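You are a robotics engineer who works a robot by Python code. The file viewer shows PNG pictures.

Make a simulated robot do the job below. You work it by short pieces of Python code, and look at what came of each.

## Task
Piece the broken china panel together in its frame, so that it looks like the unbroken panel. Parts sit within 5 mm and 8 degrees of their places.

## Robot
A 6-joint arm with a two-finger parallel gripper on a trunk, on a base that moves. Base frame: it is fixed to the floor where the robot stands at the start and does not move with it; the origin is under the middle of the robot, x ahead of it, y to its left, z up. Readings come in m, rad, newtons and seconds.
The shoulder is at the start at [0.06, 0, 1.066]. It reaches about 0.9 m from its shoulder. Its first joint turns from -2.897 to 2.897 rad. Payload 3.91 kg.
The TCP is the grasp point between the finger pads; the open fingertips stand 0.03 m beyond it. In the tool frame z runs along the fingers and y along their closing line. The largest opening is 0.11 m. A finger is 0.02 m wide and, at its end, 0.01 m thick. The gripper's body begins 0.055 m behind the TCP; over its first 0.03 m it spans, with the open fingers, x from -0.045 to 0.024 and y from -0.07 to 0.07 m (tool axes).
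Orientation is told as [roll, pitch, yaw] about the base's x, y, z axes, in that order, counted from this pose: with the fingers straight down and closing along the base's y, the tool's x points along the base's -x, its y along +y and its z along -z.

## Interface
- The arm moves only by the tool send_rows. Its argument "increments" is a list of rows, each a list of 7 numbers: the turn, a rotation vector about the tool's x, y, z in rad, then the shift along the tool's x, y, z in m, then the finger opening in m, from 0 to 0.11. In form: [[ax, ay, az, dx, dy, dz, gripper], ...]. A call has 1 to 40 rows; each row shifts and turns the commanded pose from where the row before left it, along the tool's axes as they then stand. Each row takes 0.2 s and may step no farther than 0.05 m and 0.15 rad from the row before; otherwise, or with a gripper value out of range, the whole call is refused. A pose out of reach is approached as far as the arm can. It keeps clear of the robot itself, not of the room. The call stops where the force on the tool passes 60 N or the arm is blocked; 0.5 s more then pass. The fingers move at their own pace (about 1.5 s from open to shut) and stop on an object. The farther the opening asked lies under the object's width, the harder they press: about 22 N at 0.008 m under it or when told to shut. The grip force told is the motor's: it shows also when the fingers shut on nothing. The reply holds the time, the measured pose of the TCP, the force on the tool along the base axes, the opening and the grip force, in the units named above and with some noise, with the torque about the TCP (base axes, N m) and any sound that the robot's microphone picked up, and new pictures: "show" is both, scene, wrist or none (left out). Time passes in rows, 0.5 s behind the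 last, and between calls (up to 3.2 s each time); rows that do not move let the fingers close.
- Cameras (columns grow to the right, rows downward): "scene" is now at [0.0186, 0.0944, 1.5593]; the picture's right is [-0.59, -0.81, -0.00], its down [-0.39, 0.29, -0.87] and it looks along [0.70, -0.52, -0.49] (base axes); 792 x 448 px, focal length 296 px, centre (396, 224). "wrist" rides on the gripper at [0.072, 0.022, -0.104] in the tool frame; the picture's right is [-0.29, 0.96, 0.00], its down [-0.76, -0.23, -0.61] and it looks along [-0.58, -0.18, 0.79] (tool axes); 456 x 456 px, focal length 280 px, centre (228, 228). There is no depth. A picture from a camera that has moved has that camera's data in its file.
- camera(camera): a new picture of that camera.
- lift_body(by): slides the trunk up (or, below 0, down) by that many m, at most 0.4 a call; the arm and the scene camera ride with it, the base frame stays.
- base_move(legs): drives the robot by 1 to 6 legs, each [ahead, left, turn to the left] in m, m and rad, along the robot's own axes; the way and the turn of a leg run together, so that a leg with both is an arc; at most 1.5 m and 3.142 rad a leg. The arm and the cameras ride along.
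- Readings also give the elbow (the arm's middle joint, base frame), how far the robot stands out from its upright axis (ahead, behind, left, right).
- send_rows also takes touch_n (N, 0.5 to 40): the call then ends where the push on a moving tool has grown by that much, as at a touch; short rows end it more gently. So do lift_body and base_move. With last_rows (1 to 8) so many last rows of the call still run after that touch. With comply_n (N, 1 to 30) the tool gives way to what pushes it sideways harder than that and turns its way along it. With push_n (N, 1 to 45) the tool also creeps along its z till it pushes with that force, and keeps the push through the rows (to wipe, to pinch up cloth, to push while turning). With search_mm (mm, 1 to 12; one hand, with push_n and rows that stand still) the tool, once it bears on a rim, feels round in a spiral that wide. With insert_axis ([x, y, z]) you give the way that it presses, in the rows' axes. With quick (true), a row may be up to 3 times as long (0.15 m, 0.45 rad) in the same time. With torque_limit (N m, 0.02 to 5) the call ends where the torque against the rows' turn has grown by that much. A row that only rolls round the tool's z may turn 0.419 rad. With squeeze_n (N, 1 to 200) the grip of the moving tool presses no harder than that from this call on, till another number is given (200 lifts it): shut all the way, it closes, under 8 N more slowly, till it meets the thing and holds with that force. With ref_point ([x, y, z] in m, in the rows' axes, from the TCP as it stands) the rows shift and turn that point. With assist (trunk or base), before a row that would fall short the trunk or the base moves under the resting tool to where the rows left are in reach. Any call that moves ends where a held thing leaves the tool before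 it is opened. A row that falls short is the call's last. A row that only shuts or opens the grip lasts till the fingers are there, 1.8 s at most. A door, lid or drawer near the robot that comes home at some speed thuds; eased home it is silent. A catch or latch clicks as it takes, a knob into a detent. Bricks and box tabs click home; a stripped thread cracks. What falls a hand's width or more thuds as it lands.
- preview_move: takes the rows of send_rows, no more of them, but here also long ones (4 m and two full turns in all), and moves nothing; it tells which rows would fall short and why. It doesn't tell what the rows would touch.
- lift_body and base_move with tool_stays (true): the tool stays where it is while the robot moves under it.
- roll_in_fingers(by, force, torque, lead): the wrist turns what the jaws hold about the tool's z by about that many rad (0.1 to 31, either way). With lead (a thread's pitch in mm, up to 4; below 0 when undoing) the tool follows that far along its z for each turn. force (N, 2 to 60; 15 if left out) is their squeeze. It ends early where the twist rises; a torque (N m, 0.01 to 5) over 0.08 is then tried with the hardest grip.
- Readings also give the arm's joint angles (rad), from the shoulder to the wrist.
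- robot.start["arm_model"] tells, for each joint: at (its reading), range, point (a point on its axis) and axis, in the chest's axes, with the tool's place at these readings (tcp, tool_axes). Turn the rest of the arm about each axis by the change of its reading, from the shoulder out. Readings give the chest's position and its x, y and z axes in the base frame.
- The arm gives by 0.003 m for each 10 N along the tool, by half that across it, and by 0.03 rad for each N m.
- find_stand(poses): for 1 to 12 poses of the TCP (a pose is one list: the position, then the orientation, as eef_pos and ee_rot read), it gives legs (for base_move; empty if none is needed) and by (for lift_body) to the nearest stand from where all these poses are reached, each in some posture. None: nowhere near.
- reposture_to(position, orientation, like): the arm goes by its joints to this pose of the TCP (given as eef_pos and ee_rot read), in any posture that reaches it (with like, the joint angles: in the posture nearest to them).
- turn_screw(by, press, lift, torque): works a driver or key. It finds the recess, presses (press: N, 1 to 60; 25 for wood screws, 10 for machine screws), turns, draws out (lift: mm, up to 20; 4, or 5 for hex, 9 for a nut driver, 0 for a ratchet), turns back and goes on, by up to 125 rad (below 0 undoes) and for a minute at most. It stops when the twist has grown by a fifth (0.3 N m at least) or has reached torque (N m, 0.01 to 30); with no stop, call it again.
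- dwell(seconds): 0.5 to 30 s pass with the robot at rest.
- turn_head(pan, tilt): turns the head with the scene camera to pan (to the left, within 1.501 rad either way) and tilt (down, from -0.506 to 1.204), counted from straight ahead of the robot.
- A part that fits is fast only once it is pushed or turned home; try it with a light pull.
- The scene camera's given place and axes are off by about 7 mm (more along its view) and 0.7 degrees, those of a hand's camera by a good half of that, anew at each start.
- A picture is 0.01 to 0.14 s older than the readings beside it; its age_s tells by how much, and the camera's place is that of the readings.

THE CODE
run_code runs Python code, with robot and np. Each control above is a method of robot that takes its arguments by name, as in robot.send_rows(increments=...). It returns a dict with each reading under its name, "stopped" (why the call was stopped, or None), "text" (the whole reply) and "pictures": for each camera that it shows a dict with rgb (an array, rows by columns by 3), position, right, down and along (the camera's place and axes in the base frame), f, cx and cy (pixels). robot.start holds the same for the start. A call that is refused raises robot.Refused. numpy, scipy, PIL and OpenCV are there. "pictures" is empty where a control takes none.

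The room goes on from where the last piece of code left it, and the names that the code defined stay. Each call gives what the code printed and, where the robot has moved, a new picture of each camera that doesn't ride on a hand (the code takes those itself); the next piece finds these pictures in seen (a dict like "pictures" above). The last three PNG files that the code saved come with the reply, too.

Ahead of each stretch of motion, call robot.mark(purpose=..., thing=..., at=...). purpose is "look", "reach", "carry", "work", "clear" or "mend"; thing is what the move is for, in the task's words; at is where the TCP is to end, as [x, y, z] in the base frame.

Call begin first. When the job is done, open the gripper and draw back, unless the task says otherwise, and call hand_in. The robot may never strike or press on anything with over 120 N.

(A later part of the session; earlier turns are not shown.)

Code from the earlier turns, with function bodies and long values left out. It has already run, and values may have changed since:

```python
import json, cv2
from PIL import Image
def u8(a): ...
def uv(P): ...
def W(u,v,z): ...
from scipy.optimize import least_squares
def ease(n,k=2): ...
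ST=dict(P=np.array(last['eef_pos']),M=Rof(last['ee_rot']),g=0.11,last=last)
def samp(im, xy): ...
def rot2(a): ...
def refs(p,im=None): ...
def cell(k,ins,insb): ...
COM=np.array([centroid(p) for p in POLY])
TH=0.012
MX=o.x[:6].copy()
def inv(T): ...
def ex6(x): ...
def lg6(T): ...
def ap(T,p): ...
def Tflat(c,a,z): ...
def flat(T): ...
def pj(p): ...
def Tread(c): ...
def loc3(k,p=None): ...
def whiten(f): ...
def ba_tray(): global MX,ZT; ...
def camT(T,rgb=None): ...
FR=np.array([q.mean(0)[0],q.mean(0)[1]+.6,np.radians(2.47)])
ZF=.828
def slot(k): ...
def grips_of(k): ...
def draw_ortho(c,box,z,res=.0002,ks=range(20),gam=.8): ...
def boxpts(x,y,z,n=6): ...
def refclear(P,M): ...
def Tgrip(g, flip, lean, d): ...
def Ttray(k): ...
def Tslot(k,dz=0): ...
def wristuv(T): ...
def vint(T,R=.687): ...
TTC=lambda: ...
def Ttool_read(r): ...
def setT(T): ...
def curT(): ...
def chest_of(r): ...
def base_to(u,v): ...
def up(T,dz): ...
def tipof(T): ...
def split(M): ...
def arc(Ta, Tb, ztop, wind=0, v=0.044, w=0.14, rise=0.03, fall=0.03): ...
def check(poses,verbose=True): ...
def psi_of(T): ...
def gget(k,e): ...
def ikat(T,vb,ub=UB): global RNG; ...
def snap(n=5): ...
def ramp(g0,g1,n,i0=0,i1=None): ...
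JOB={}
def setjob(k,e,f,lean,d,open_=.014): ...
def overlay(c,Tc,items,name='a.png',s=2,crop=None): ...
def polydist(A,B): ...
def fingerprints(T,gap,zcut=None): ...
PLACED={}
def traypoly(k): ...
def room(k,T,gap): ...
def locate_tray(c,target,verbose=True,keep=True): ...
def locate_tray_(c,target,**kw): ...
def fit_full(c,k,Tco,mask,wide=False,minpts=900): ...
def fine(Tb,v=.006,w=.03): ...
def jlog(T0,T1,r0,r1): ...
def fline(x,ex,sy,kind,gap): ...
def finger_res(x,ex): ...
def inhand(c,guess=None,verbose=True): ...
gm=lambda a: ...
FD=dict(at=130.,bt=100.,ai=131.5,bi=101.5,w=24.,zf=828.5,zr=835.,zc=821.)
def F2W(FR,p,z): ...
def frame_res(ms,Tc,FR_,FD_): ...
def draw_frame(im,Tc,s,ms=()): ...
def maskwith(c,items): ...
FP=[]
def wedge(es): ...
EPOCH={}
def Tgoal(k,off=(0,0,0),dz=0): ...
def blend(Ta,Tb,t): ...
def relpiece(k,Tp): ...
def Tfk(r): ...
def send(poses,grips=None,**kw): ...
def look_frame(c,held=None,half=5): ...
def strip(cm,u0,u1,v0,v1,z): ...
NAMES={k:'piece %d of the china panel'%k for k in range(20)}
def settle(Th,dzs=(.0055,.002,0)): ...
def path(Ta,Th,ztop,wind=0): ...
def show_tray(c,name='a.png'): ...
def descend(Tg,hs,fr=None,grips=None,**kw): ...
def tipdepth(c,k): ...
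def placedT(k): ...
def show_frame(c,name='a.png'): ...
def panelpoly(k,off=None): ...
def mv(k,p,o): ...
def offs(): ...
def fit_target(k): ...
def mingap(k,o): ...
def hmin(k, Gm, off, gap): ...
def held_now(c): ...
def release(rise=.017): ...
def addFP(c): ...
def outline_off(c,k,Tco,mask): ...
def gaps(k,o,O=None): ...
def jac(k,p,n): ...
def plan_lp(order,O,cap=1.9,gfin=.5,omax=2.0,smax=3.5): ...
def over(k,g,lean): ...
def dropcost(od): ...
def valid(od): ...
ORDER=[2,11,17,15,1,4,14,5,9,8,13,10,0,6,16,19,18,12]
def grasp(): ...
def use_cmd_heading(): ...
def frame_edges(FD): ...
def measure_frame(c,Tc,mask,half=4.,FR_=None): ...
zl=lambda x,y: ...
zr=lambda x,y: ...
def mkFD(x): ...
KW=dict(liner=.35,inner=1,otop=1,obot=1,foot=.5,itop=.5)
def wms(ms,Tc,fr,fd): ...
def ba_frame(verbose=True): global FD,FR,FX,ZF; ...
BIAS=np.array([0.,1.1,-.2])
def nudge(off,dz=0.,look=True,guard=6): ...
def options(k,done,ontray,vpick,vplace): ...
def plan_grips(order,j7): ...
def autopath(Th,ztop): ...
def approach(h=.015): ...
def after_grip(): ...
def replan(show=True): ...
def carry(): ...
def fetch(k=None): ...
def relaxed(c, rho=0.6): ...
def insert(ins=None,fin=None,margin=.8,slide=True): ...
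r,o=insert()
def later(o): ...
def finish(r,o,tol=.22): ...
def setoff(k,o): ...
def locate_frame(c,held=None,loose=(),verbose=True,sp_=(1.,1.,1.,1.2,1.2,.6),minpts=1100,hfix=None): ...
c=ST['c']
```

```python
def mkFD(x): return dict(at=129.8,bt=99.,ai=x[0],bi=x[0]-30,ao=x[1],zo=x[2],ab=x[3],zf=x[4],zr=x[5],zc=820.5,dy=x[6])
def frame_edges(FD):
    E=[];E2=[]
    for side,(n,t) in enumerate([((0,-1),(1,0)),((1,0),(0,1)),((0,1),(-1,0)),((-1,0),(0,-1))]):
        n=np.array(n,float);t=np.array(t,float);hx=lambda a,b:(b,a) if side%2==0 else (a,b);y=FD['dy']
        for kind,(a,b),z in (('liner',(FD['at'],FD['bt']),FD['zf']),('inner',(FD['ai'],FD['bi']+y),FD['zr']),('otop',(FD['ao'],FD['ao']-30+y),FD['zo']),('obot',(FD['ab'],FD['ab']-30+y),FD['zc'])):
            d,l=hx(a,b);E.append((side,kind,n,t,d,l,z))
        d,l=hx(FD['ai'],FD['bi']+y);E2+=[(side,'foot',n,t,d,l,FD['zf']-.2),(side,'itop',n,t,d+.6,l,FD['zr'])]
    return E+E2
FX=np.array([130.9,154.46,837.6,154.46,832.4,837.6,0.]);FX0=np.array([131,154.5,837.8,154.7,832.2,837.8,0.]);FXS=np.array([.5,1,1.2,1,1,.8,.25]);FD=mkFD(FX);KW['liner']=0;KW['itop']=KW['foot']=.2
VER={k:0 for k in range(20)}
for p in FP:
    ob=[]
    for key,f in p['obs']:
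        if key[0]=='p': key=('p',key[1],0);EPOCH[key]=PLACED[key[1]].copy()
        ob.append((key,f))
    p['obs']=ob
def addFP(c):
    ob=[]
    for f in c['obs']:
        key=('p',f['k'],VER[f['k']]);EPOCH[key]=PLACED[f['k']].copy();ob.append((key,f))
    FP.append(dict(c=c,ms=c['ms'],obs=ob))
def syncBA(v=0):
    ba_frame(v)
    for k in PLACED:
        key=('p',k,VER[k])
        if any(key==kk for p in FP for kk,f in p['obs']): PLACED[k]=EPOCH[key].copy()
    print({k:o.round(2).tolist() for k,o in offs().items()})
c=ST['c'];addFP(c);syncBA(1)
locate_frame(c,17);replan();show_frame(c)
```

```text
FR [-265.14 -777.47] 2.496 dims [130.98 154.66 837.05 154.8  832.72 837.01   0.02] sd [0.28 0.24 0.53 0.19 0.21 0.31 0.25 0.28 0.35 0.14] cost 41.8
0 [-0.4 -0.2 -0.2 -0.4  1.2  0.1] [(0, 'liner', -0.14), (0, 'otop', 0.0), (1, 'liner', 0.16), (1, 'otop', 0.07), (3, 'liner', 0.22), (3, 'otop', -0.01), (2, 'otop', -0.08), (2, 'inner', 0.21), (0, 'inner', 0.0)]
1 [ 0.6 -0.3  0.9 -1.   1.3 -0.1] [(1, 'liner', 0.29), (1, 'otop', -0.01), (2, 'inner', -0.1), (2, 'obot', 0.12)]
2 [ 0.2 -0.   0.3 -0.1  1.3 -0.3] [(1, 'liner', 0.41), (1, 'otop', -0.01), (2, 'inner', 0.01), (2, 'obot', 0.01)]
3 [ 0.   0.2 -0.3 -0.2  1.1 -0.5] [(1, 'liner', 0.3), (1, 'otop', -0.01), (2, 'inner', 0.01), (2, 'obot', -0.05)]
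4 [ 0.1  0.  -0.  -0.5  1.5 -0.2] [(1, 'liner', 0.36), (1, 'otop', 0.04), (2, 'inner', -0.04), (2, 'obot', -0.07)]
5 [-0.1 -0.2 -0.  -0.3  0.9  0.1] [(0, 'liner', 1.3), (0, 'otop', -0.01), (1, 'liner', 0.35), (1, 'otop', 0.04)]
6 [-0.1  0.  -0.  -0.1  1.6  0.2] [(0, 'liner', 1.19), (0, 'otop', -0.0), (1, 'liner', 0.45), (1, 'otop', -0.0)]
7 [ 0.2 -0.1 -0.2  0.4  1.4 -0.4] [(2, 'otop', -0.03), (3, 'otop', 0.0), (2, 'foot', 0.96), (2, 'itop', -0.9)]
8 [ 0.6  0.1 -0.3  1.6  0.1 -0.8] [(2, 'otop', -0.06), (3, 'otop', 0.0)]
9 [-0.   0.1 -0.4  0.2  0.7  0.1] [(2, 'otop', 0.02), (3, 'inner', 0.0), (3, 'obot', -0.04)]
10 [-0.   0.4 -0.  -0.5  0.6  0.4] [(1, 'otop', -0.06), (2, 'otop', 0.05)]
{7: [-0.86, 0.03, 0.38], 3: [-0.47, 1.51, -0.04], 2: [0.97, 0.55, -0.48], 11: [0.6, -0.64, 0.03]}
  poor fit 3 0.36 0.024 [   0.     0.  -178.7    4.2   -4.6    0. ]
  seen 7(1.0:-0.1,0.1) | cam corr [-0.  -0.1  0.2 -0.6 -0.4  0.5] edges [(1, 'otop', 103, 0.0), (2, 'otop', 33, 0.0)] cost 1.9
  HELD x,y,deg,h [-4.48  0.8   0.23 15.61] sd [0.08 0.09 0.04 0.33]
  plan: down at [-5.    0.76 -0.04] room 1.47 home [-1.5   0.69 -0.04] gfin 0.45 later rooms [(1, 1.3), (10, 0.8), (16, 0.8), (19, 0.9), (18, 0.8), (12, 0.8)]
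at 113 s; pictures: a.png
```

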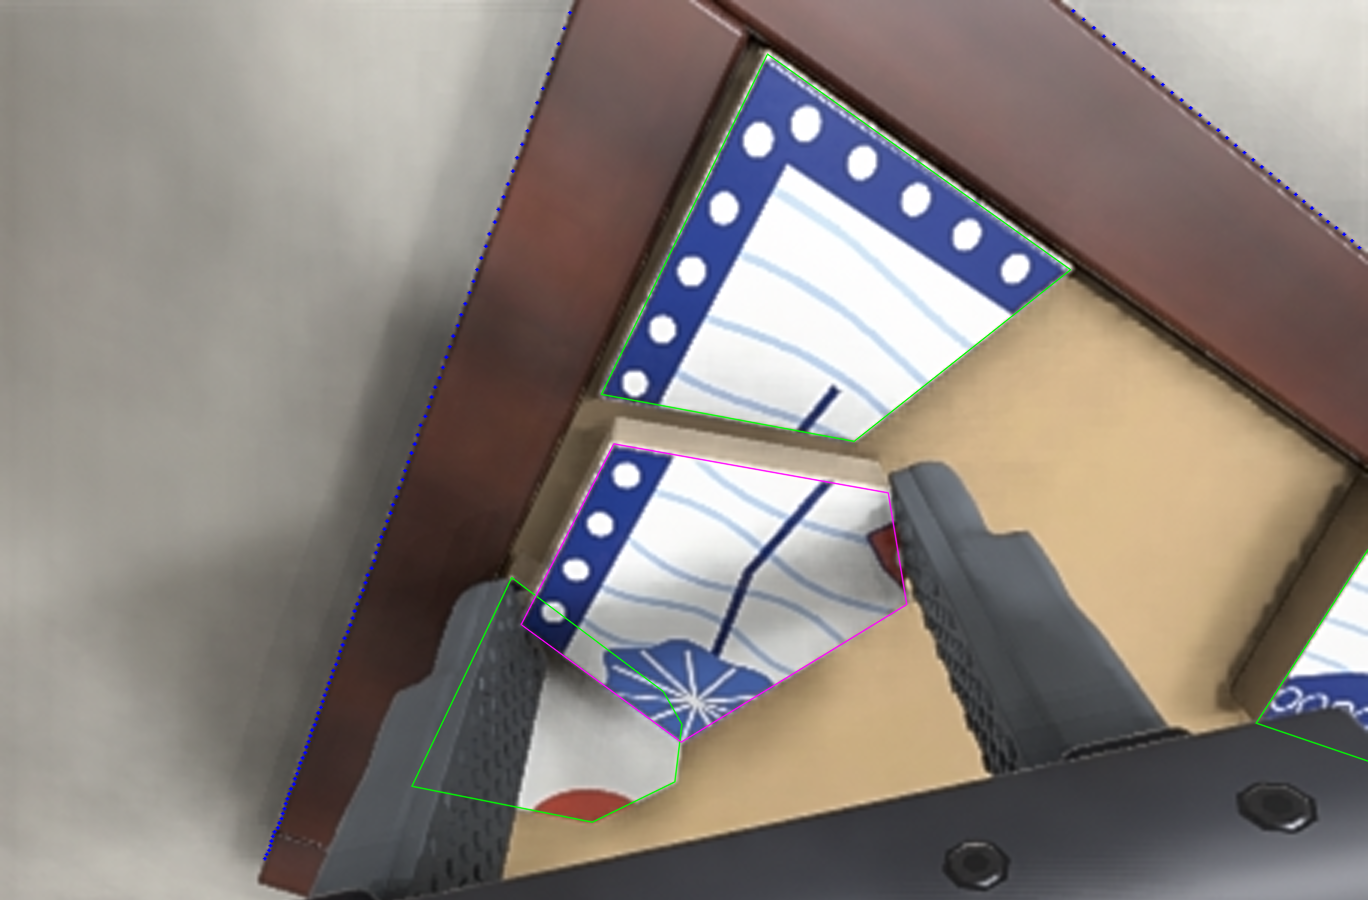

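```python
PT=[cell(k,.42,.42) for k in range(20)]
def measure_outline(c,Tc,k,mask,half):
    Tco=inv(Tc)@placedT(k);P=loc3(k,PT[k]);g=c['rgb'][...,2].astype(np.float32);out=[]
    if ap(Tco,P)[:,2].min()<.04: return out
    for i in range(len(P)):
        a,b=P[i],P[(i+1)%len(P)];L=np.linalg.norm(b-a)
        if L<.009: continue
        t=(b-a)/L;n=np.array([t[1],-t[0],0]);ss=np.arange(.002,L-.0019,.001);Q=a+ss[:,None]*t
        white=np.min([refs(Q[:,:2]*1e3+COM[k]-n[:2]*d_).min(1) for d_ in (0,1.5,3)],0)>.86
        px=pj(ap(Tco,Q));d=pj(ap(Tco,b))-pj(ap(Tco,a));d/=np.linalg.norm(d);nn=np.array([-d[1],d[0]]);nn*=np.sign(nn@(pj(ap(Tco,a+n*.001))-pj(ap(Tco,a))))
        s=np.arange(-half,half+.01,.1);pts=px[:,None]+s[None,:,None]*nn;ok=white&(pts.min((1,2))>1.5)&(pts.max((1,2))<454);pi=np.clip(pts,0,455).astype(int);ok&=mask[pi[...,1],pi[...,0]].max(1)==0
        if ok.sum()<5: continue
        pr=samp(g,pts[ok]).reshape(ok.sum(),-1);gr=-np.gradient(pr,axis=1)*10;kk=gr.argmax(1);good=(kk>0)&(kk<len(s)-1)&(gr.max(1)>22)
        if good.sum()<5: continue
        off=s[kk];good&=np.abs(off-np.median(off[good]))<.6
        if good.sum()>=5: out.append(dict(k=k,i=i,px=(px[ok]+off[:,None]*nn)[good],side=k,kind='out',off=np.median(off[good])))
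    return out
def outline_res(m,Tco):
    P=loc3(m['k'],PT[m['k']]);A=ap(Tco,P[[m['i'],(m['i']+1)%len(P)]]);N=np.cross(A[0],A[1]);N=N/np.linalg.norm(N[:2])
    e=(np.c_[(m['px']-228)/280.4,np.ones(len(m['px']))]@N)*280.4;return e
def wout(e): return e/(.55*np.sqrt(max(1,len(e)/1.5)))
def locate_frame(c,held=None,loose=(),verbose=True,sp_=(1.,1.,1.,1.2,1.2,.6),minpts=1100,hfix=None):
    T0=Tread(c)@ex6(MX);T0[:3,3]+=W(*BIAS)*1e-3;items=[];c['before']={k:v.copy() for k,v in PLACED.items()}
    if held is not None:
        c['held']=(held,inv(TTC())@inv(JOB['Gm']));items=[c['held']]
    m0=maskwith(c,items);Tc=T0;d=np.zeros(6);Rw=T0[:3,:3];SP=np.array(sp_)
    def solve(ms,obs,ol,d):
        Ls=[whiten(f) for f in obs];ks=sorted({f['k'] for f in obs}|{m['k'] for m in ol})
        def res(x):
            Tc=T0@ex6(x[:6]);Ti=inv(Tc);e=[np.r_[x[:3],Rw@x[3:6]]/SP,wms(ms,Tc,FR,FD)];Tk={}
            if hfix is not None: e.append([(relpiece(held,Tc@c['held'][1])[3]-hfix)/.25])
            for j,k in enumerate(ks):
                s=x[6+3*j:9+3*j];z=s/([2,2,30] if k in loose else [.3,.3,6]);n2=z@z+1e-9
                e.append(z*np.sqrt(6*np.log1p(n2/6)/n2));Tk[k]=Ti@Tflat(PLACED[k][:2]+s[:2],PLACED[k][2]+s[2]*1e-3,ZF+TH)
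            for f,L in zip(obs,Ls): e.append(L@lg6(inv(f['T'])@Tk[f['k']]))
            for m in ol:
                z=wout(outline_res(m,Tk[m['k']]));n2=z@z+1e-9;e.append(z*np.sqrt(4*np.log1p(n2/4)/n2))
            return np.concatenate(e)
        o=least_squares(res,np.r_[d,np.zeros(3*len(ks))],xtol=1e-4,ftol=1e-4);o.ks=ks;return o
    for it,half in enumerate((4.5,2.2)):
        obs=[];ol=[]
        for k in PLACED:
            Tco=inv(Tc)@placedT(k)
            if Tco[2,3]<.05: continue
            f=fit_full(c,k,Tco,m0,minpts=800 if k in loose else minpts)
            if f is not None:
                dd=lg6(inv(Tco)@f['T'])
                if f['rms']<.085 and abs(dd[2])<70 and np.abs(dd[3:5]).max()<(4.5 if k in loose or f['frac']>.6 else 2.5): obs.append(f)
                elif it and f['frac']>.5: print('  poor fit',k,round(f['frac'],2),round(f['rms'],3),dd.round(1))
            if it: ol+=measure_outline(c,Tc,k,m0,3.5 if k in loose else 2.5)
        m1=maskwith(c,items+[(k,inv(Tc)@placedT(k)) for k in PLACED]);ms=measure_frame(c,Tc,m1,half=half)
        es=frame_res(ms,Tc,FR,FD);ms=[dict(m,px=m['px'][np.abs(e-np.median(e))<(1.2,.8)[it]]) for m,e in zip(ms,es)];ms=[m for m in ms if len(m['px'])>=6]
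        o=solve(ms,obs,ol,d)
        while o.cost>9+len(ol)*.4 and ms:
            alt=[solve(ms[:i]+ms[i+1:],obs,ol,d) for i in range(len(ms))];i=int(np.argmin([a.cost for a in alt]))
            if o.cost-alt[i].cost<6: break
            if it and verbose: print('  dropped edge',ms[i]['side'],ms[i]['kind'])
            o=alt[i];ms=ms[:i]+ms[i+1:]
        d=o.x[:6];Tc=T0@ex6(d)
    c['Tc']=Tc;c['Tt']=Tc@inv(TTC());c['ms']=ms;c['obs']=obs;c['ol']=ol;c['cost']=o.cost;txt=[];fo={f['k']:f for f in obs}
    for j,k in enumerate(o.ks):
        s=o.x[6+3*j:9+3*j];big=k in loose or np.hypot(*s[:2])>.6;f=fo.get(k);ne=sum(m['k']==k for m in ol)
        PLACED[k]=PLACED[k]+s*[1,1,1e-3]*(1 if big else .7);fr=np.zeros(6) if f is None else lg6(inv(placedT(k))@Tc@f['T'])
        if verbose and (big or abs(fr[5])>2): print('  placed',k,'' if f is None else 'frac %.2f rms %.3f'%(f['frac'],f['rms']),'edges',ne,'off',relpiece(k,placedT(k))[:3].round(2),'change',s.round(1),'free tilt/z',fr[[0,1,5]].round(1))
        else: txt.append('%d(%.1f,%de:%.1f,%.1f)'%(k,0 if f is None else f['frac'],ne,s[0],s[1]))
    if verbose: print('  seen',' '.join(txt),'| cam corr',np.r_[d[:3],uv(Rw@d[3:])].round(1),'edges',[(m['side'],m['kind'],len(m['px']),round(float(e.mean()),1)) for m,e in zip(ms,frame_res(ms,Tc,FR,FD))],'cost %.1f'%o.cost)
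    if held is not None:
        Cv=np.linalg.inv(o.jac.T@o.jac)[:6,:6];H=c['held'][1];b=relpiece(held,Tc@H);J=np.array([relpiece(held,T0@ex6(d+e*.1)@H)-b for e in np.eye(6)]).T/.1
        print('  HELD x,y,deg,h',b.round(2),'sd',np.sqrt(np.diag(J@Cv@J.T)).round(2))
    return Tc
def show_frame(c,name='a.png',s=3,crop=(0,300,0,456)):
    im=cv2.resize(u8(c['rgb']),None,fx=s,fy=s,interpolation=cv2.INTER_CUBIC)
    for k,T,col in [(k,inv(c['Tc'])@placedT(k),(0,255,0)) for k in PLACED]+([(c['held'][0],c['held'][1],(255,0,255))] if 'held' in c else []):
        pc=ap(T,loc3(k,PT[k]))
        if pc[:,2].min()>.02: cv2.polylines(im,[((pj(pc)*s-.5)*16).astype(np.int32)],True,col,1,cv2.LINE_AA,4)
    draw_frame(im,c['Tc'],s,c['ms']);Image.fromarray(im[crop[0]*s:crop[1]*s,crop[2]*s:crop[3]*s]).save(name)
setoff(3,(-.5,.9,0));locate_frame(c,17,loose=(3,));print([(m['k'],m['i'],len(m['px']),round(float(outline_res(m,inv(c['Tc'])@placedT(m['k'])).mean()),2)) for m in c['ol']]);replan();show_frame(c,s=7,crop=(150,290,130,330))
```

```text
placed 3  edges 2 off [-0.53  1.52 -0.11] change [-0.1  0.6 -2. ] free tilt/z [0. 0. 0.]
  seen 2(0.0,1e:-0.2,0.1) 7(1.0,2e:0.0,0.1) | cam corr [ 0.1 -0.2  0.1 -0.6 -0.4  0.5] edges [(1, 'otop', 103, -0.0), (2, 'otop', 33, 0.0)] cost 3.6
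  HELD x,y,deg,h [-4.48  0.82  0.23 15.54] sd [0.08 0.08 0.04 0.27]
[(7, 2, 22, 0.52), (7, 3, 13, 0.27), (3, 3, 10, -0.03), (3, 4, 10, 0.03), (2, 4, 22, 0.53)]
  plan: down at [-4.99  0.77 -0.11] room 1.47 home [-1.49  0.71 -0.11] gfin 0.45 later rooms [(1, 1.3), (9, 1.7), (10, 0.9), (16, 0.9), (19, 1.1), (18, 0.9), (12, 0.9)]
at 113 s; pictures: a.png
```

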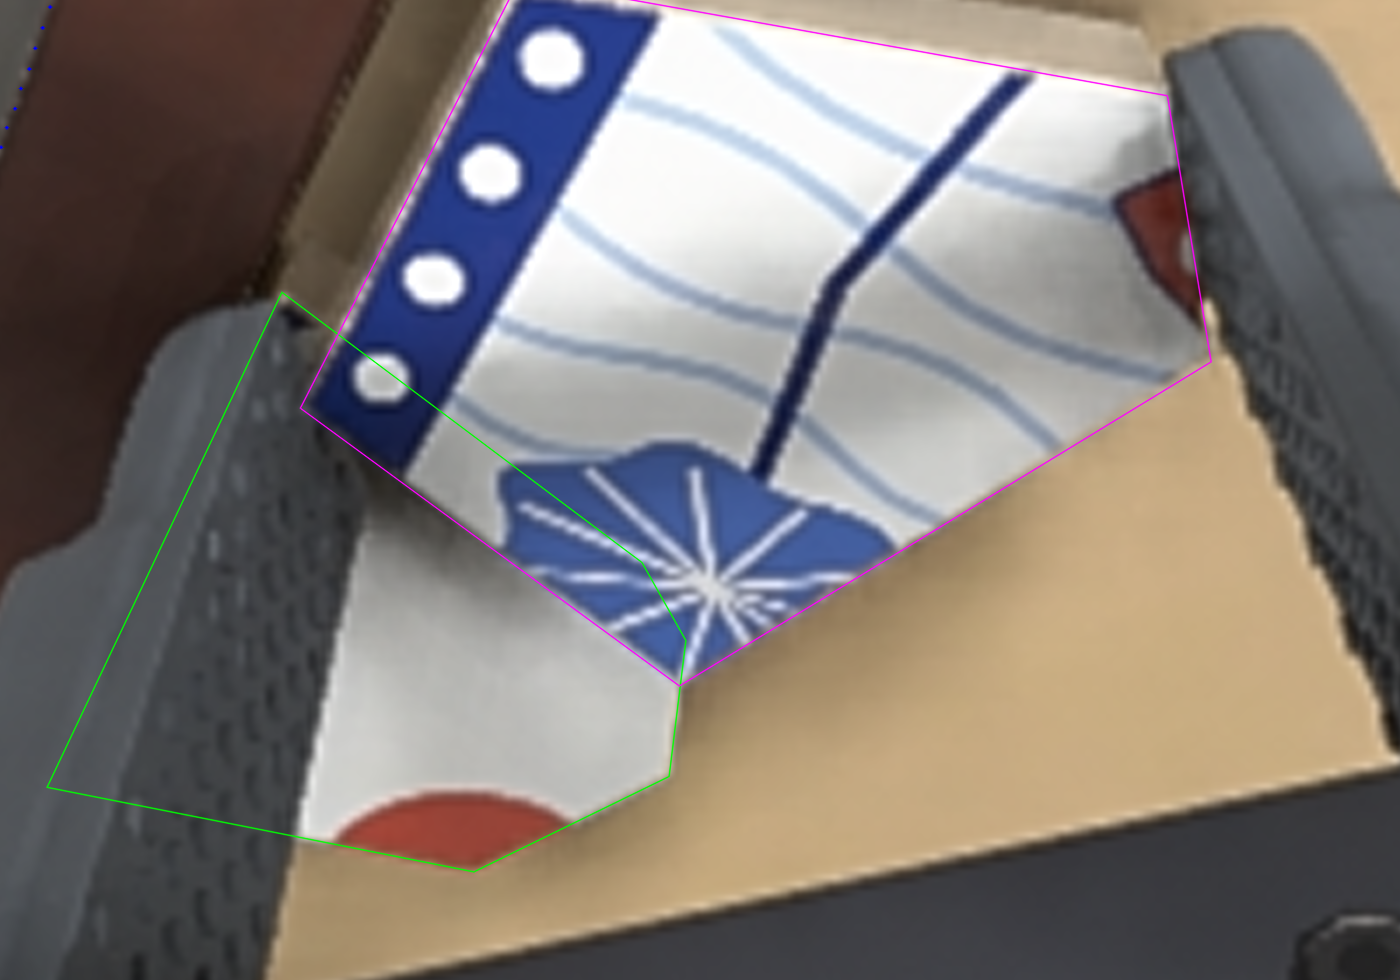

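```python
def slide(wps,loose=(),h=None,guard=10,step=1.4):
    k=JOB['k'];c=ST['c'];setT(relaxed(c));T0=curT();cur=T0@inv(JOB['Gm']);s=flat(cur);Tl=Tflat(*s);o0=relpiece(k,cur);h=o0[3] if h is None else h
    pts=np.array([o0]+[[*w,h] for w in wps],float);L=np.r_[0,np.cumsum(np.linalg.norm(np.diff(pts,axis=0)*[1,1,.5,1],axis=1))+1e-6];n=max(3,int(np.ceil(L[-1]/step))+1);ps=[]
    for t in ease(n,1):
        o=[np.interp(t*L[-1],L,pts[:,i]) for i in range(4)];T=Tgoal(k,o[:3],o[3]*1e-3)@inv(Tl)@T0;ps.append((T[:3,3],T[:3,:3]))
    ps.append(ps[-1]);robot.mark(purpose='carry',thing=NAMES[k],at=ps[-1][0].tolist())
    r=send(ps,touch_n=guard)
    for j in loose: VER[j]+=1
    c=snap();locate_frame(c,k,loose=loose);show_frame(c);ST['c']=c;JOB['fin']=np.array(wps[-1],float)
    o=relpiece(k,c['Tt']@inv(JOB['Gm']));print('  NOW',o.round(2),'wanted',wps[-1],'gaps',mingap(k,o[:3]),'slip',held_now(c)[1].round(1));return r,o
r,o=insert(ins=(-6.3,.8,0),fin=(-6.3,.8,0))
```

```text
hmin 5.0 [14.9 13.9 13.3 12.  10.7  9.   6.8  6.   5.8] gaps going down {-1: 7.6, 7: 1.9, 3: 1.8} home {-1: 7.6, 7: 1.9, 3: 1.8}
  [10 rows 2.9s] dq [ -6.  19.  -3.  -9. -15.   4.] ej [ 3.3  3.5 -6.5 -1.2  7.7  7.4] tip err rad/tan/z [ 0.3 -2.  -0.2] gap 0.0691 F [-1.3, 0.2, 0.0] None
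  seen 3(0.5,1e:0.0,-0.0) 7(1.0,1e:0.0,0.1) | cam corr [-0.1  0.2 -0.1  0.3 -0.3  0.8] edges [(1, 'otop', 102, 0.0), (2, 'otop', 25, 0.0)] cost 5.0
  HELD x,y,deg,h [-5.15 -0.18  0.27  6.18] sd [0.08 0.07 0.04 0.24]
  NOW [-5.15 -0.18  0.27  6.18] wanted [-6.3  0.8  0. ] 5.8 gaps {-1: 6.4, 7: 2.6, 3: 0.5} slip [ 2.7 -0.  -0. ]
at 115 s; pictures: scene, a.png
```

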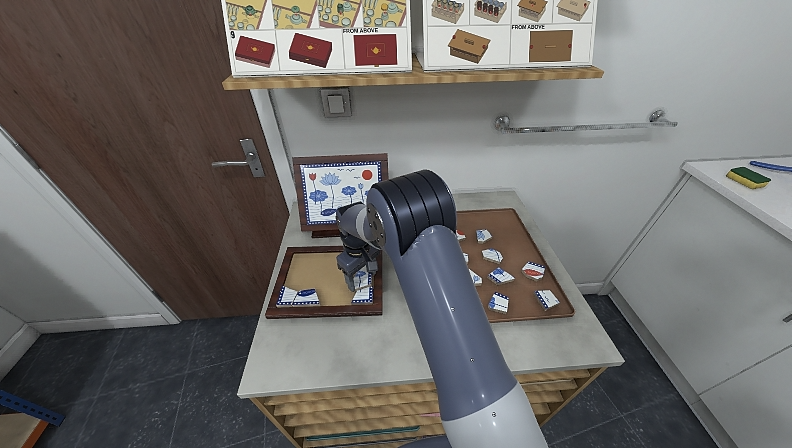

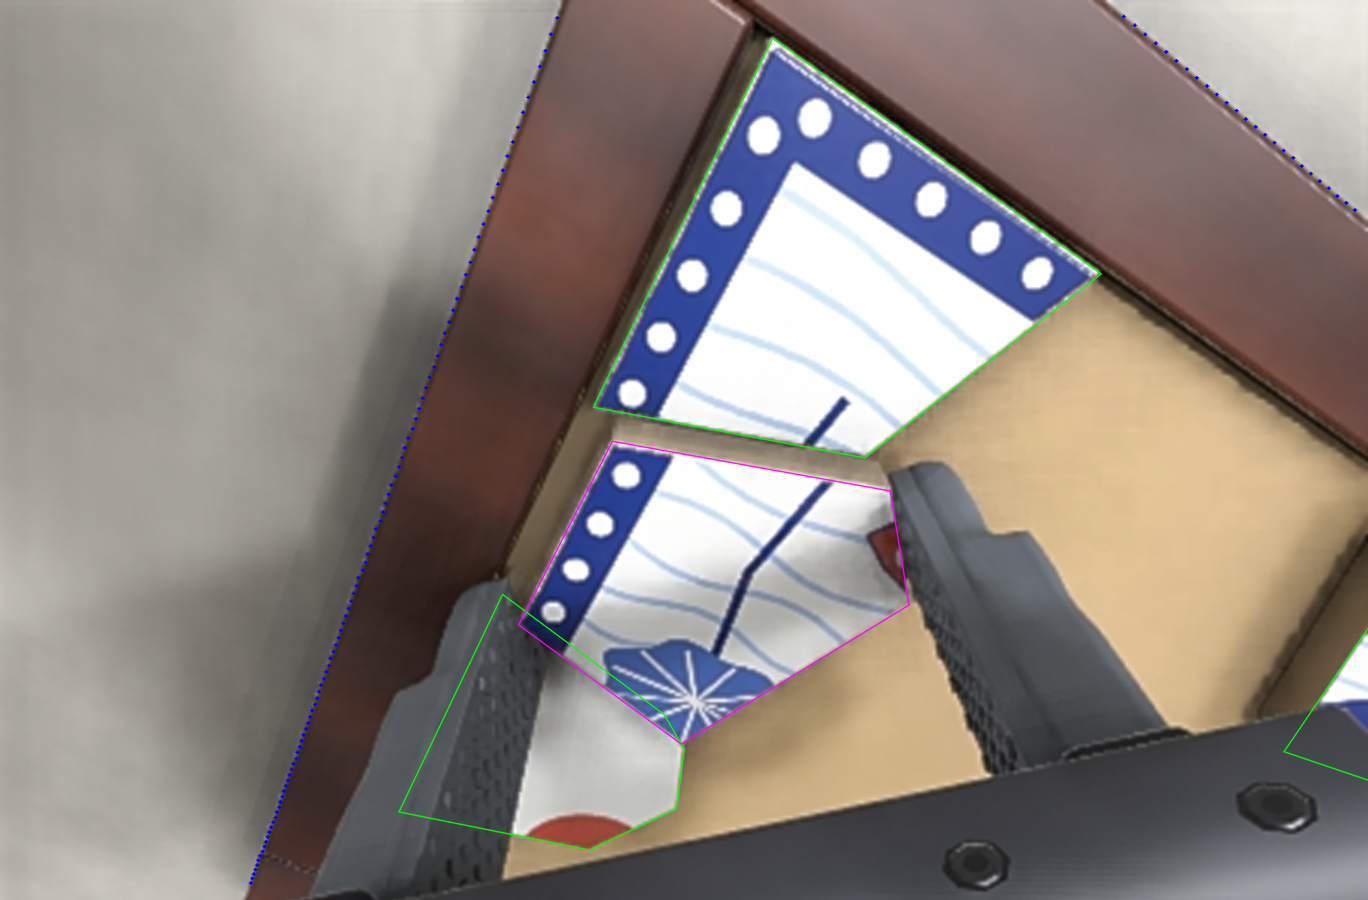

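```python
addFP(ST['c']);setoff(3,(-.2,.6,0))
r,o=slide([(-3.3,-.8,0),(-1.3,-1.0,0),(.3,-.4,0),(.4,.1,0)],loose=(3,7),h=5.9)
```

```text
[7 rows 1.5s] dq [  7.  -8.  17.   1. -14. -22.] ej [ 2.2  2.7 -5.  -1.1  5.9  2.1] tip err rad/tan/z [ 0.2 -1.4 -0.2] gap 0.0691 F [1.4, 1.2, 2.5] None
  placed 3 frac 0.50 rms 0.031 edges 1 off [ 0.73  1.03 -0.71] change [  0.9   0.5 -12.4] free tilt/z [ 0.  -0.1 -0.1]
  placed 7 frac 1.00 rms 0.034 edges 1 off [-0.99  0.12  0.36] change [-0.1 -0.1  0.2] free tilt/z [-3.7 -2.2  0.2]
  seen  | cam corr [-0.2 -0.   0.2  0.   0.1  0.7] edges [(1, 'otop', 85, 0.0), (2, 'otop', 27, 0.0)] cost 2.5
  HELD x,y,deg,h [-0.05 -0.08 -0.31  6.32] sd [0.08 0.09 0.05 0.33]
  NOW [-0.05 -0.08 -0.31  6.32] wanted (0.4, 0.1, 0) gaps {-1: 1.3, 7: 0.6, 3: 0.1} slip [ 2.6 -0.  -0. ]
at 117 s; pictures: scene, a.png
```

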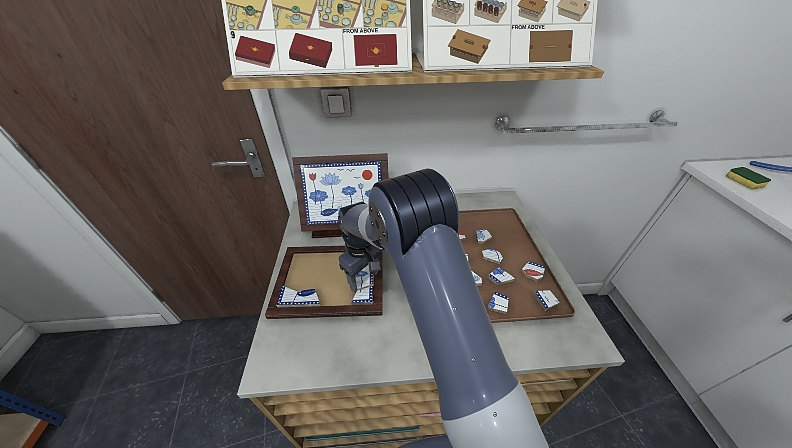

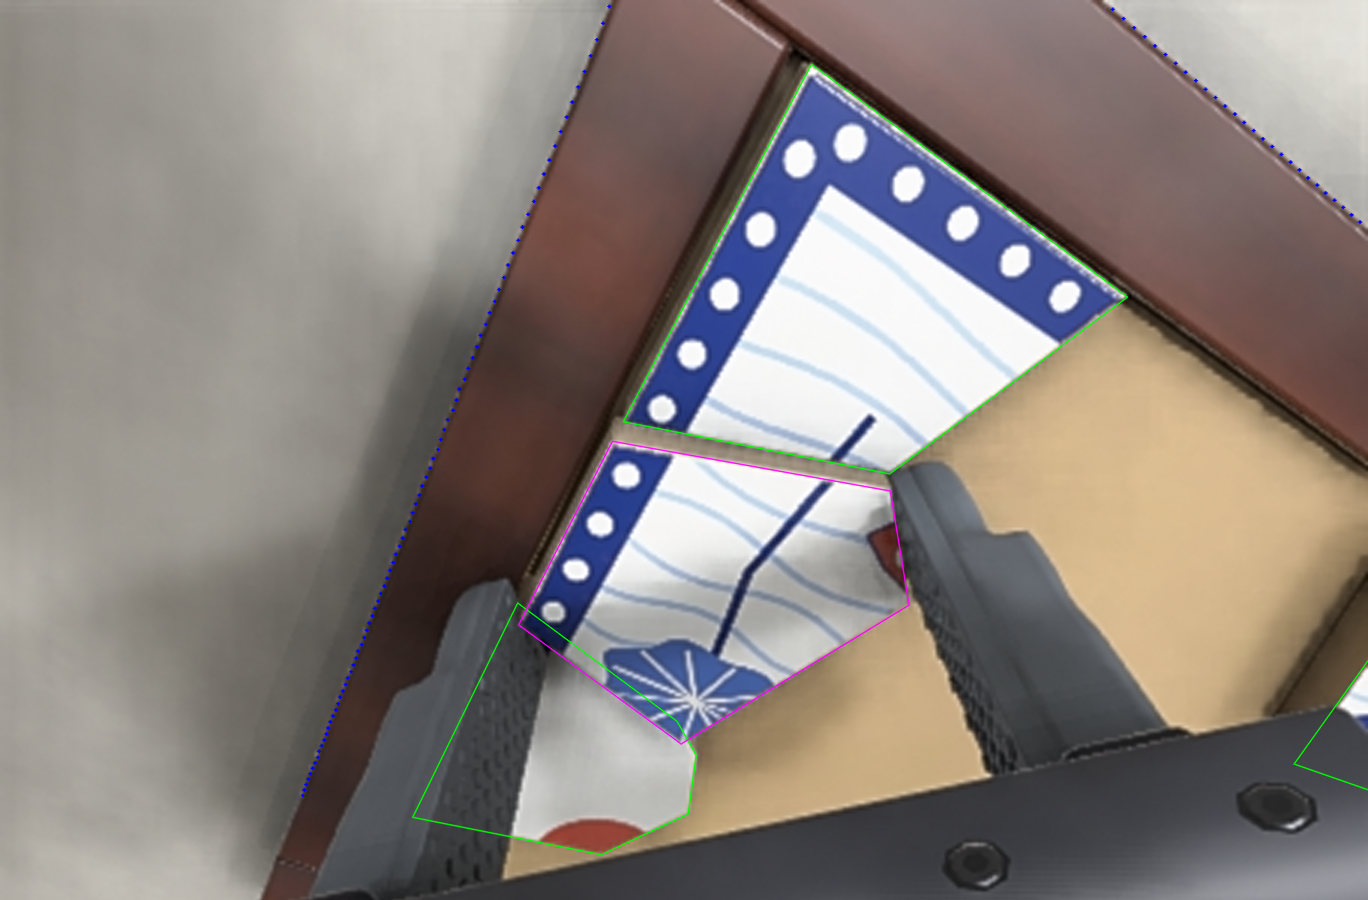

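```python
def release(rise=.017):
    k=JOB['k'];c=ST['c'];setT(c['Tt']);T0=curT();s=flat(c['Tt']@inv(JOB['Gm']));o0=relpiece(k,c['Tt']@inv(JOB['Gm']))
    robot.mark(purpose='clear',thing=NAMES[k],at=up(T0,rise)[:3,3].tolist())
    ps=[(T0[:3,3],T0[:3,:3])]+[(up(T0,rise*t)[:3,3],T0[:3,:3]) for t in (.15,.6,1)]
    r=send(ps,[round(c['r']['finger_gap']+.007,4)]*4)
    PLACED[k]=np.r_[s[0],s[1]];c=snap();locate_frame(c,None,loose=(k,));show_frame(c);ST['c']=c;setT(c['Tt']);o=relpiece(k,placedT(k))
    print('PLACED',k,o[:3].round(2),'moved in the drop',(o-o0)[:3].round(2),'gaps',mingap(k,o[:3]))
print(later(o));release()
```

```text
(-7.88, [(1, 1.3), (4, 1.5), (9, 1.5), (10, 1.2), (16, 1.6), (19, 1.3), (18, 1.2), (12, 1.4)])
  [4 rows 1.5s] dq [ -2. -32.   2.   1.  27.  -2.] ej [ 0.1  4.4 -6.9 -3.1  6.2  2.2] tip err rad/tan/z [ 0.7 -0.7 -0.5] gap 0.076 F [-0.8, -0.6, -0.7] None
  placed 17 frac 1.00 rms 0.066 edges 3 off [ 0.2   0.44 -0.07] change [0.2 0.5 4.1] free tilt/z [15.3 -0.9  0.3]
  seen 2(0.0,1e:-0.2,0.1) 3(0.7,5e:-0.4,0.2) 7(1.0,2e:-0.2,0.4) | cam corr [-0.1 -0.4  0.1  0.1 -0.6  0.7] edges [(1, 'otop', 71, -0.0), (2, 'otop', 35, 0.0)] cost 11.1
PLACED 17 [ 0.2   0.44 -0.07] moved in the drop [0.25 0.52 0.23] gaps {-1: 1.1, 7: 0.5, 3: 0.3}
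at 119 s; pictures: scene, a.png
```

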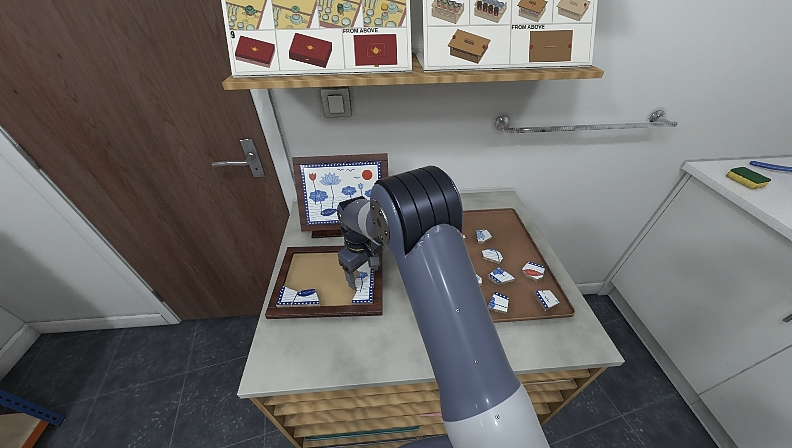

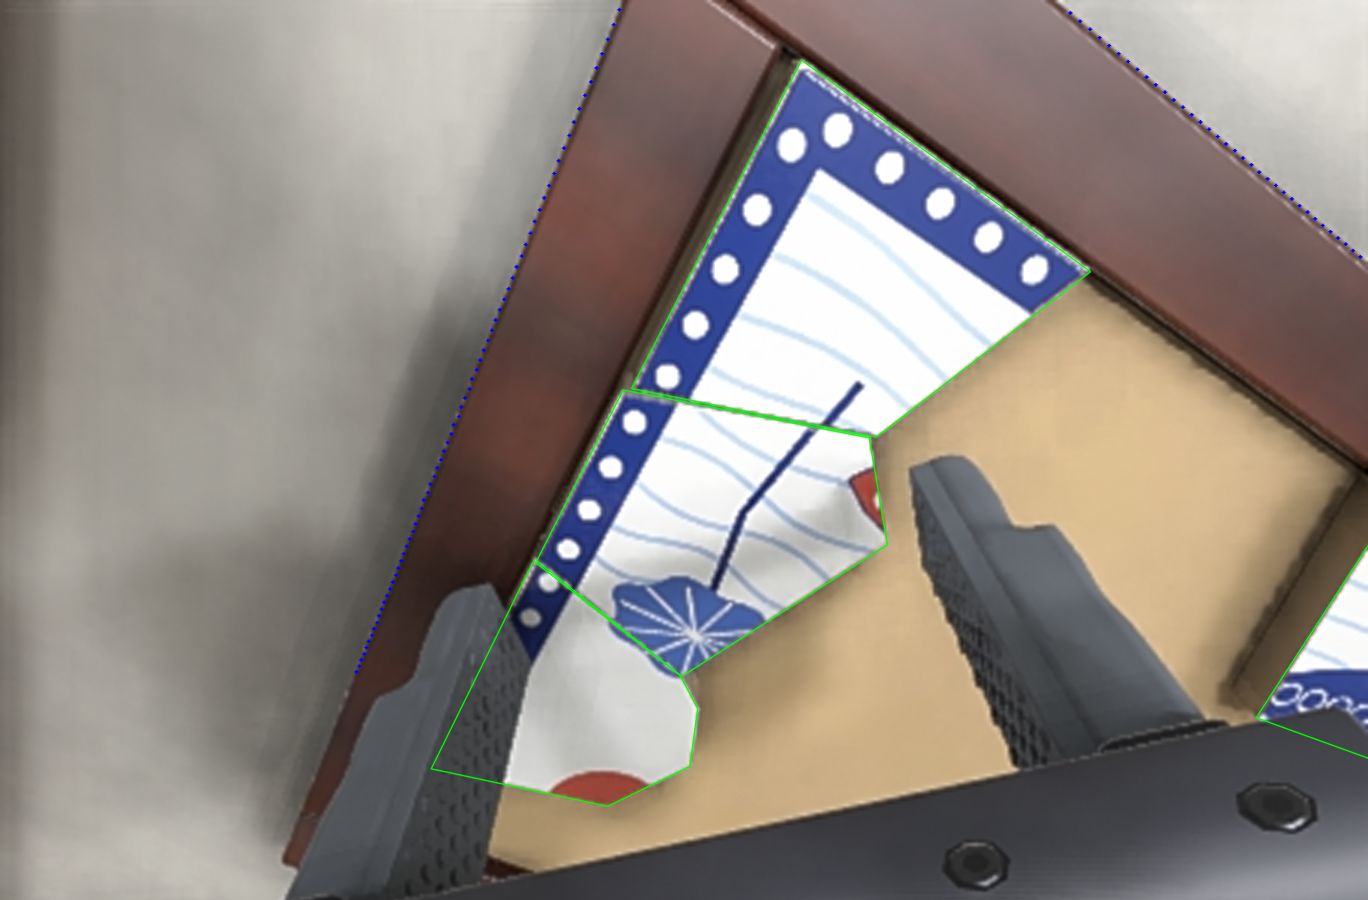

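```python
addFP(ST['c'])
WALLS=None
def ppoly(k,o): return mv(k,PT[k],np.asarray(o,float))
def clear_at(k,o,O=None):
    O=offs() if O is None else O;P=ppoly(k,o);d={-1:min(P[:,0].min()+.9,260.9-P[:,0].max(),P[:,1].min()+.9,200.9-P[:,1].max())}
    for j in O:
        if np.linalg.norm(COM[j]-COM[k])<95:
            Q=ppoly(j,O[j]);best=-1e9
            for A,B in ((P,Q),(Q,P)):
                e=np.roll(A,-1,0)-A;n=np.c_[e[:,1],-e[:,0]]/np.linalg.norm(e,axis=1)[:,None];best=max(best,((B@n.T).min(0)-(A*n).sum(1)).max())
            d[j]=best
    return {j:round(float(v),2) for j,v in d.items() if v<9}
def best_entry(k,fin,cap=2.4,R=8):
    O=offs();best=None;cen=np.array(fin,float)
    for step,rad in ((1,R),(.25,1),(.08,.25)):
        g=np.arange(-rad,rad+1e-6,step);cs=[cen+[a,b,0] for a in g for b in g]
        sc=[min(cap,min(list(clear_at(k,o,O).values())+[9]))-.07*np.hypot(*(o-fin)[:2]) for o in cs];cen=cs[int(np.argmax(sc))]
    return cen,min(list(clear_at(k,cen,O).values())+[9])
def replan(show=True,fin=None):
    k=JOB['k'];od=[j for j in ORDER if j not in PLACED];assert od[0]==k
    for gfin in (.3,.15,0,-.2):
        f_,pl=plan_lp(od,offs(),cap=2.0,gfin=gfin,omax=2.2,smax=6)
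        if pl: break
    if fin is not None: JOB['want']=np.array(fin,float)
    JOB['fin']=JOB.get('want',pl[k][:3]).copy();JOB['ins'],JOB['c']=best_entry(k,JOB['fin'])
    if show: print('  plan: down at',JOB['ins'].round(2),'room %.2f'%JOB['c'],'home',JOB['fin'].round(2),clear_at(k,JOB['fin']),'later',later(JOB['fin']))
def later(o):
    k=JOB['k'];O=offs();O[k]=np.array(o[:3]);od=[j for j in ORDER if j not in PLACED and j!=k]
    if not od: return 0,[]
    for pen,gfin in enumerate((.3,.15,0,-.2)):
        f_,pl=plan_lp(od,O,cap=2.0,gfin=gfin,omax=2.2,smax=6)
        if pl: return round(f_+pen*.15,2),[(j,round(float(pl[j][5]),1)) for j in od if pl[j][5]<1.9]
    return 9,[]
def flatmove(T0,wps):
    k=JOB['k'];cur=T0@inv(JOB['Gm']);Tl=Tflat(*flat(cur));out=[]
    for o in wps: T=Tgoal(k,o[:3],o[3]*1e-3)@inv(Tl)@T0;out.append((T[:3,3],T[:3,:3]))
    return out
def lower(ins=None,margin=.8,hend=None,correct=True):
    k=JOB['k'];c=ST['c'];ins=JOB['ins'] if ins is None else np.array(ins,float);Gm=JOB['Gm'];gp=c['r']['finger_gap']+.007
    if hend is None: hend=max(hmin(k,Gm,ins,gp),hmin(k,Gm,JOB['fin'],gp),0)+margin;JOB['hend']=hend
    setT(c['Tt']);T0=curT();o0=relpiece(k,T0@inv(Gm));h0=o0[3]
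    if not correct: ins=o0[:3]
    hs=[min(h0,max(h0-.8,13.5)),min(h0,max(h0-1.8,13.5)),min(h0,13.3)] if correct else [h0-.8];h=hs[-1]
    for st in (1.3,1.3,1.7,2.2,2.5,2.5,2.5,2.5):
        if h-hend<=1.6: break
        h=max(h-st,hend+.9);hs.append(h)
    hs=[max(h,hend) for h in hs]+[hend+.2*(hs[-1]>hend+.2),hend]
    ps=flatmove(T0,[np.r_[o0[:3]+(ins-o0[:3])*[.45,.9,1][min(i,2)],h] for i,h in enumerate(hs)])
    robot.mark(purpose='carry',thing=NAMES[k],at=ps[-1][0].tolist())
    r=send(ps,touch_n=3.5);c=snap();locate_frame(c,k);show_frame(c);ST['c']=c
    o=relpiece(k,c['Tt']@inv(Gm));print('  NOW',o.round(2),'wanted',ins.round(2),round(hend,1),'gaps',clear_at(k,o[:3]),'slip',held_now(c)[1].round(1));return r,o
def fetch(fin=None):
    od=[j for j in ORDER if j not in PLACED];o=plan_grips(od,ST['last']['joint angles'][6])[2][0];k=o['k']
    print('PIECE',k,{a:round(float(o[a]),4) for a in ('e','f','lean','d','ja','jb','room')});setjob(k,o['e'],o['f'],o['lean'],o['d'],.011)
    if fin is not None: JOB['want']=np.array(fin,float)
    mv_=approach()
    if mv_ is None or np.hypot(*mv_[:2])>2.5: print('STOP: look first');return False
    if not grasp(): print('STOP: grip');return False
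    return carry()
relaxed.__defaults__=(0.,)
fetch((1.0,.6,0))
```

```text
PIECE 15 {'e': 5.0, 'f': 1.0, 'lean': 0.0, 'd': 0.0045, 'ja': 0.31, 'jb': -2.27, 'room': 14.1}
rows 17 ikerr 0.0000 j4min 0.96 j6 0.96..1.14 j7 -0.37..0.31 refclear 0.183 wristz 0.00
  [17 rows 4.4s] dq [ 919.  124. -218.    6.   89.  684.] ej [-3.  -1.6  3.1 -8.1  2.4  7.6] tip err rad/tan/z [-1.5  0.1  0.1] gap 0.0678 F [0.5, -0.1, -0.5] None
  target moved [-0.1  0.2 -0.6] rms 0.043 tool vs wanted [ 7.   1.   0.4 -0.5 -0.5  0.1] room [(49.1, 10, 'rim', 66.0), (32.3, 19, 'rim', 14.2)]
  [8 rows 2.3s] dq [  4.  31.   4.  15. -42. -12.] ej [-1.9 -1.1 -3.7 -3.4  9.7  3.4] tip err rad/tan/z [-0.5  0.4  1.7] gap 0.0573 F [0.2, 0.3, 0.8] None
  gripped: moved [-0.  -0.7  2.9] rms 0.059 tips [3.08 3.21 3.15 3.28] vs plan [-2.2  3.7 -3.4  0.2  0.4 -1.3] width 56.8 gap 57.3 force 10.3
rows 33 ikerr 0.0000 j4min 0.97 j6 0.92..1.13 j7 -2.26..0.31 refclear 0.207 wristz 0.00
  [33 rows 7.7s] dq [-1042.  -166.   264.   -11.  -101. -2569.] ej [  2.    4.  -10.5  -1.1  14.2  -0.4] tip err rad/tan/z [ 0.5 -1.3  0.6] gap 0.0573 F [-0.6, 0.5, -1.1] None
  seen 2(0.2,1e:-0.0,-0.3) 7(0.8,2e:0.1,0.2) 11(0.7,2e:-0.2,-0.1) 17(0.9,2e:0.2,0.1) | cam corr [ 0.3  0.7 -0.4  0.7 -0.6  0.4] edges [(1, 'otop', 38, 0.0), (2, 'otop', 63, -0.0), (3, 'otop', 24, 0.0)] cost 8.0
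  HELD x,y,deg,h [-4.06 -2.26 -0.01 16.43] sd [0.1  0.13 0.04 0.12]
  slip [ 3.38  0.09 -0.02]
  plan: down at [-3.6  -1.08  0.  ] room 2.40 home [1.  0.6 0. ] {-1: 0.72, 7: -1.19, 17: 0.4} later (-8.75, [(4, 1.7), (10, 1.4), (18, 1.4), (12, 1.8)])
at 133 s; pictures: scene, a.png, b.png
```

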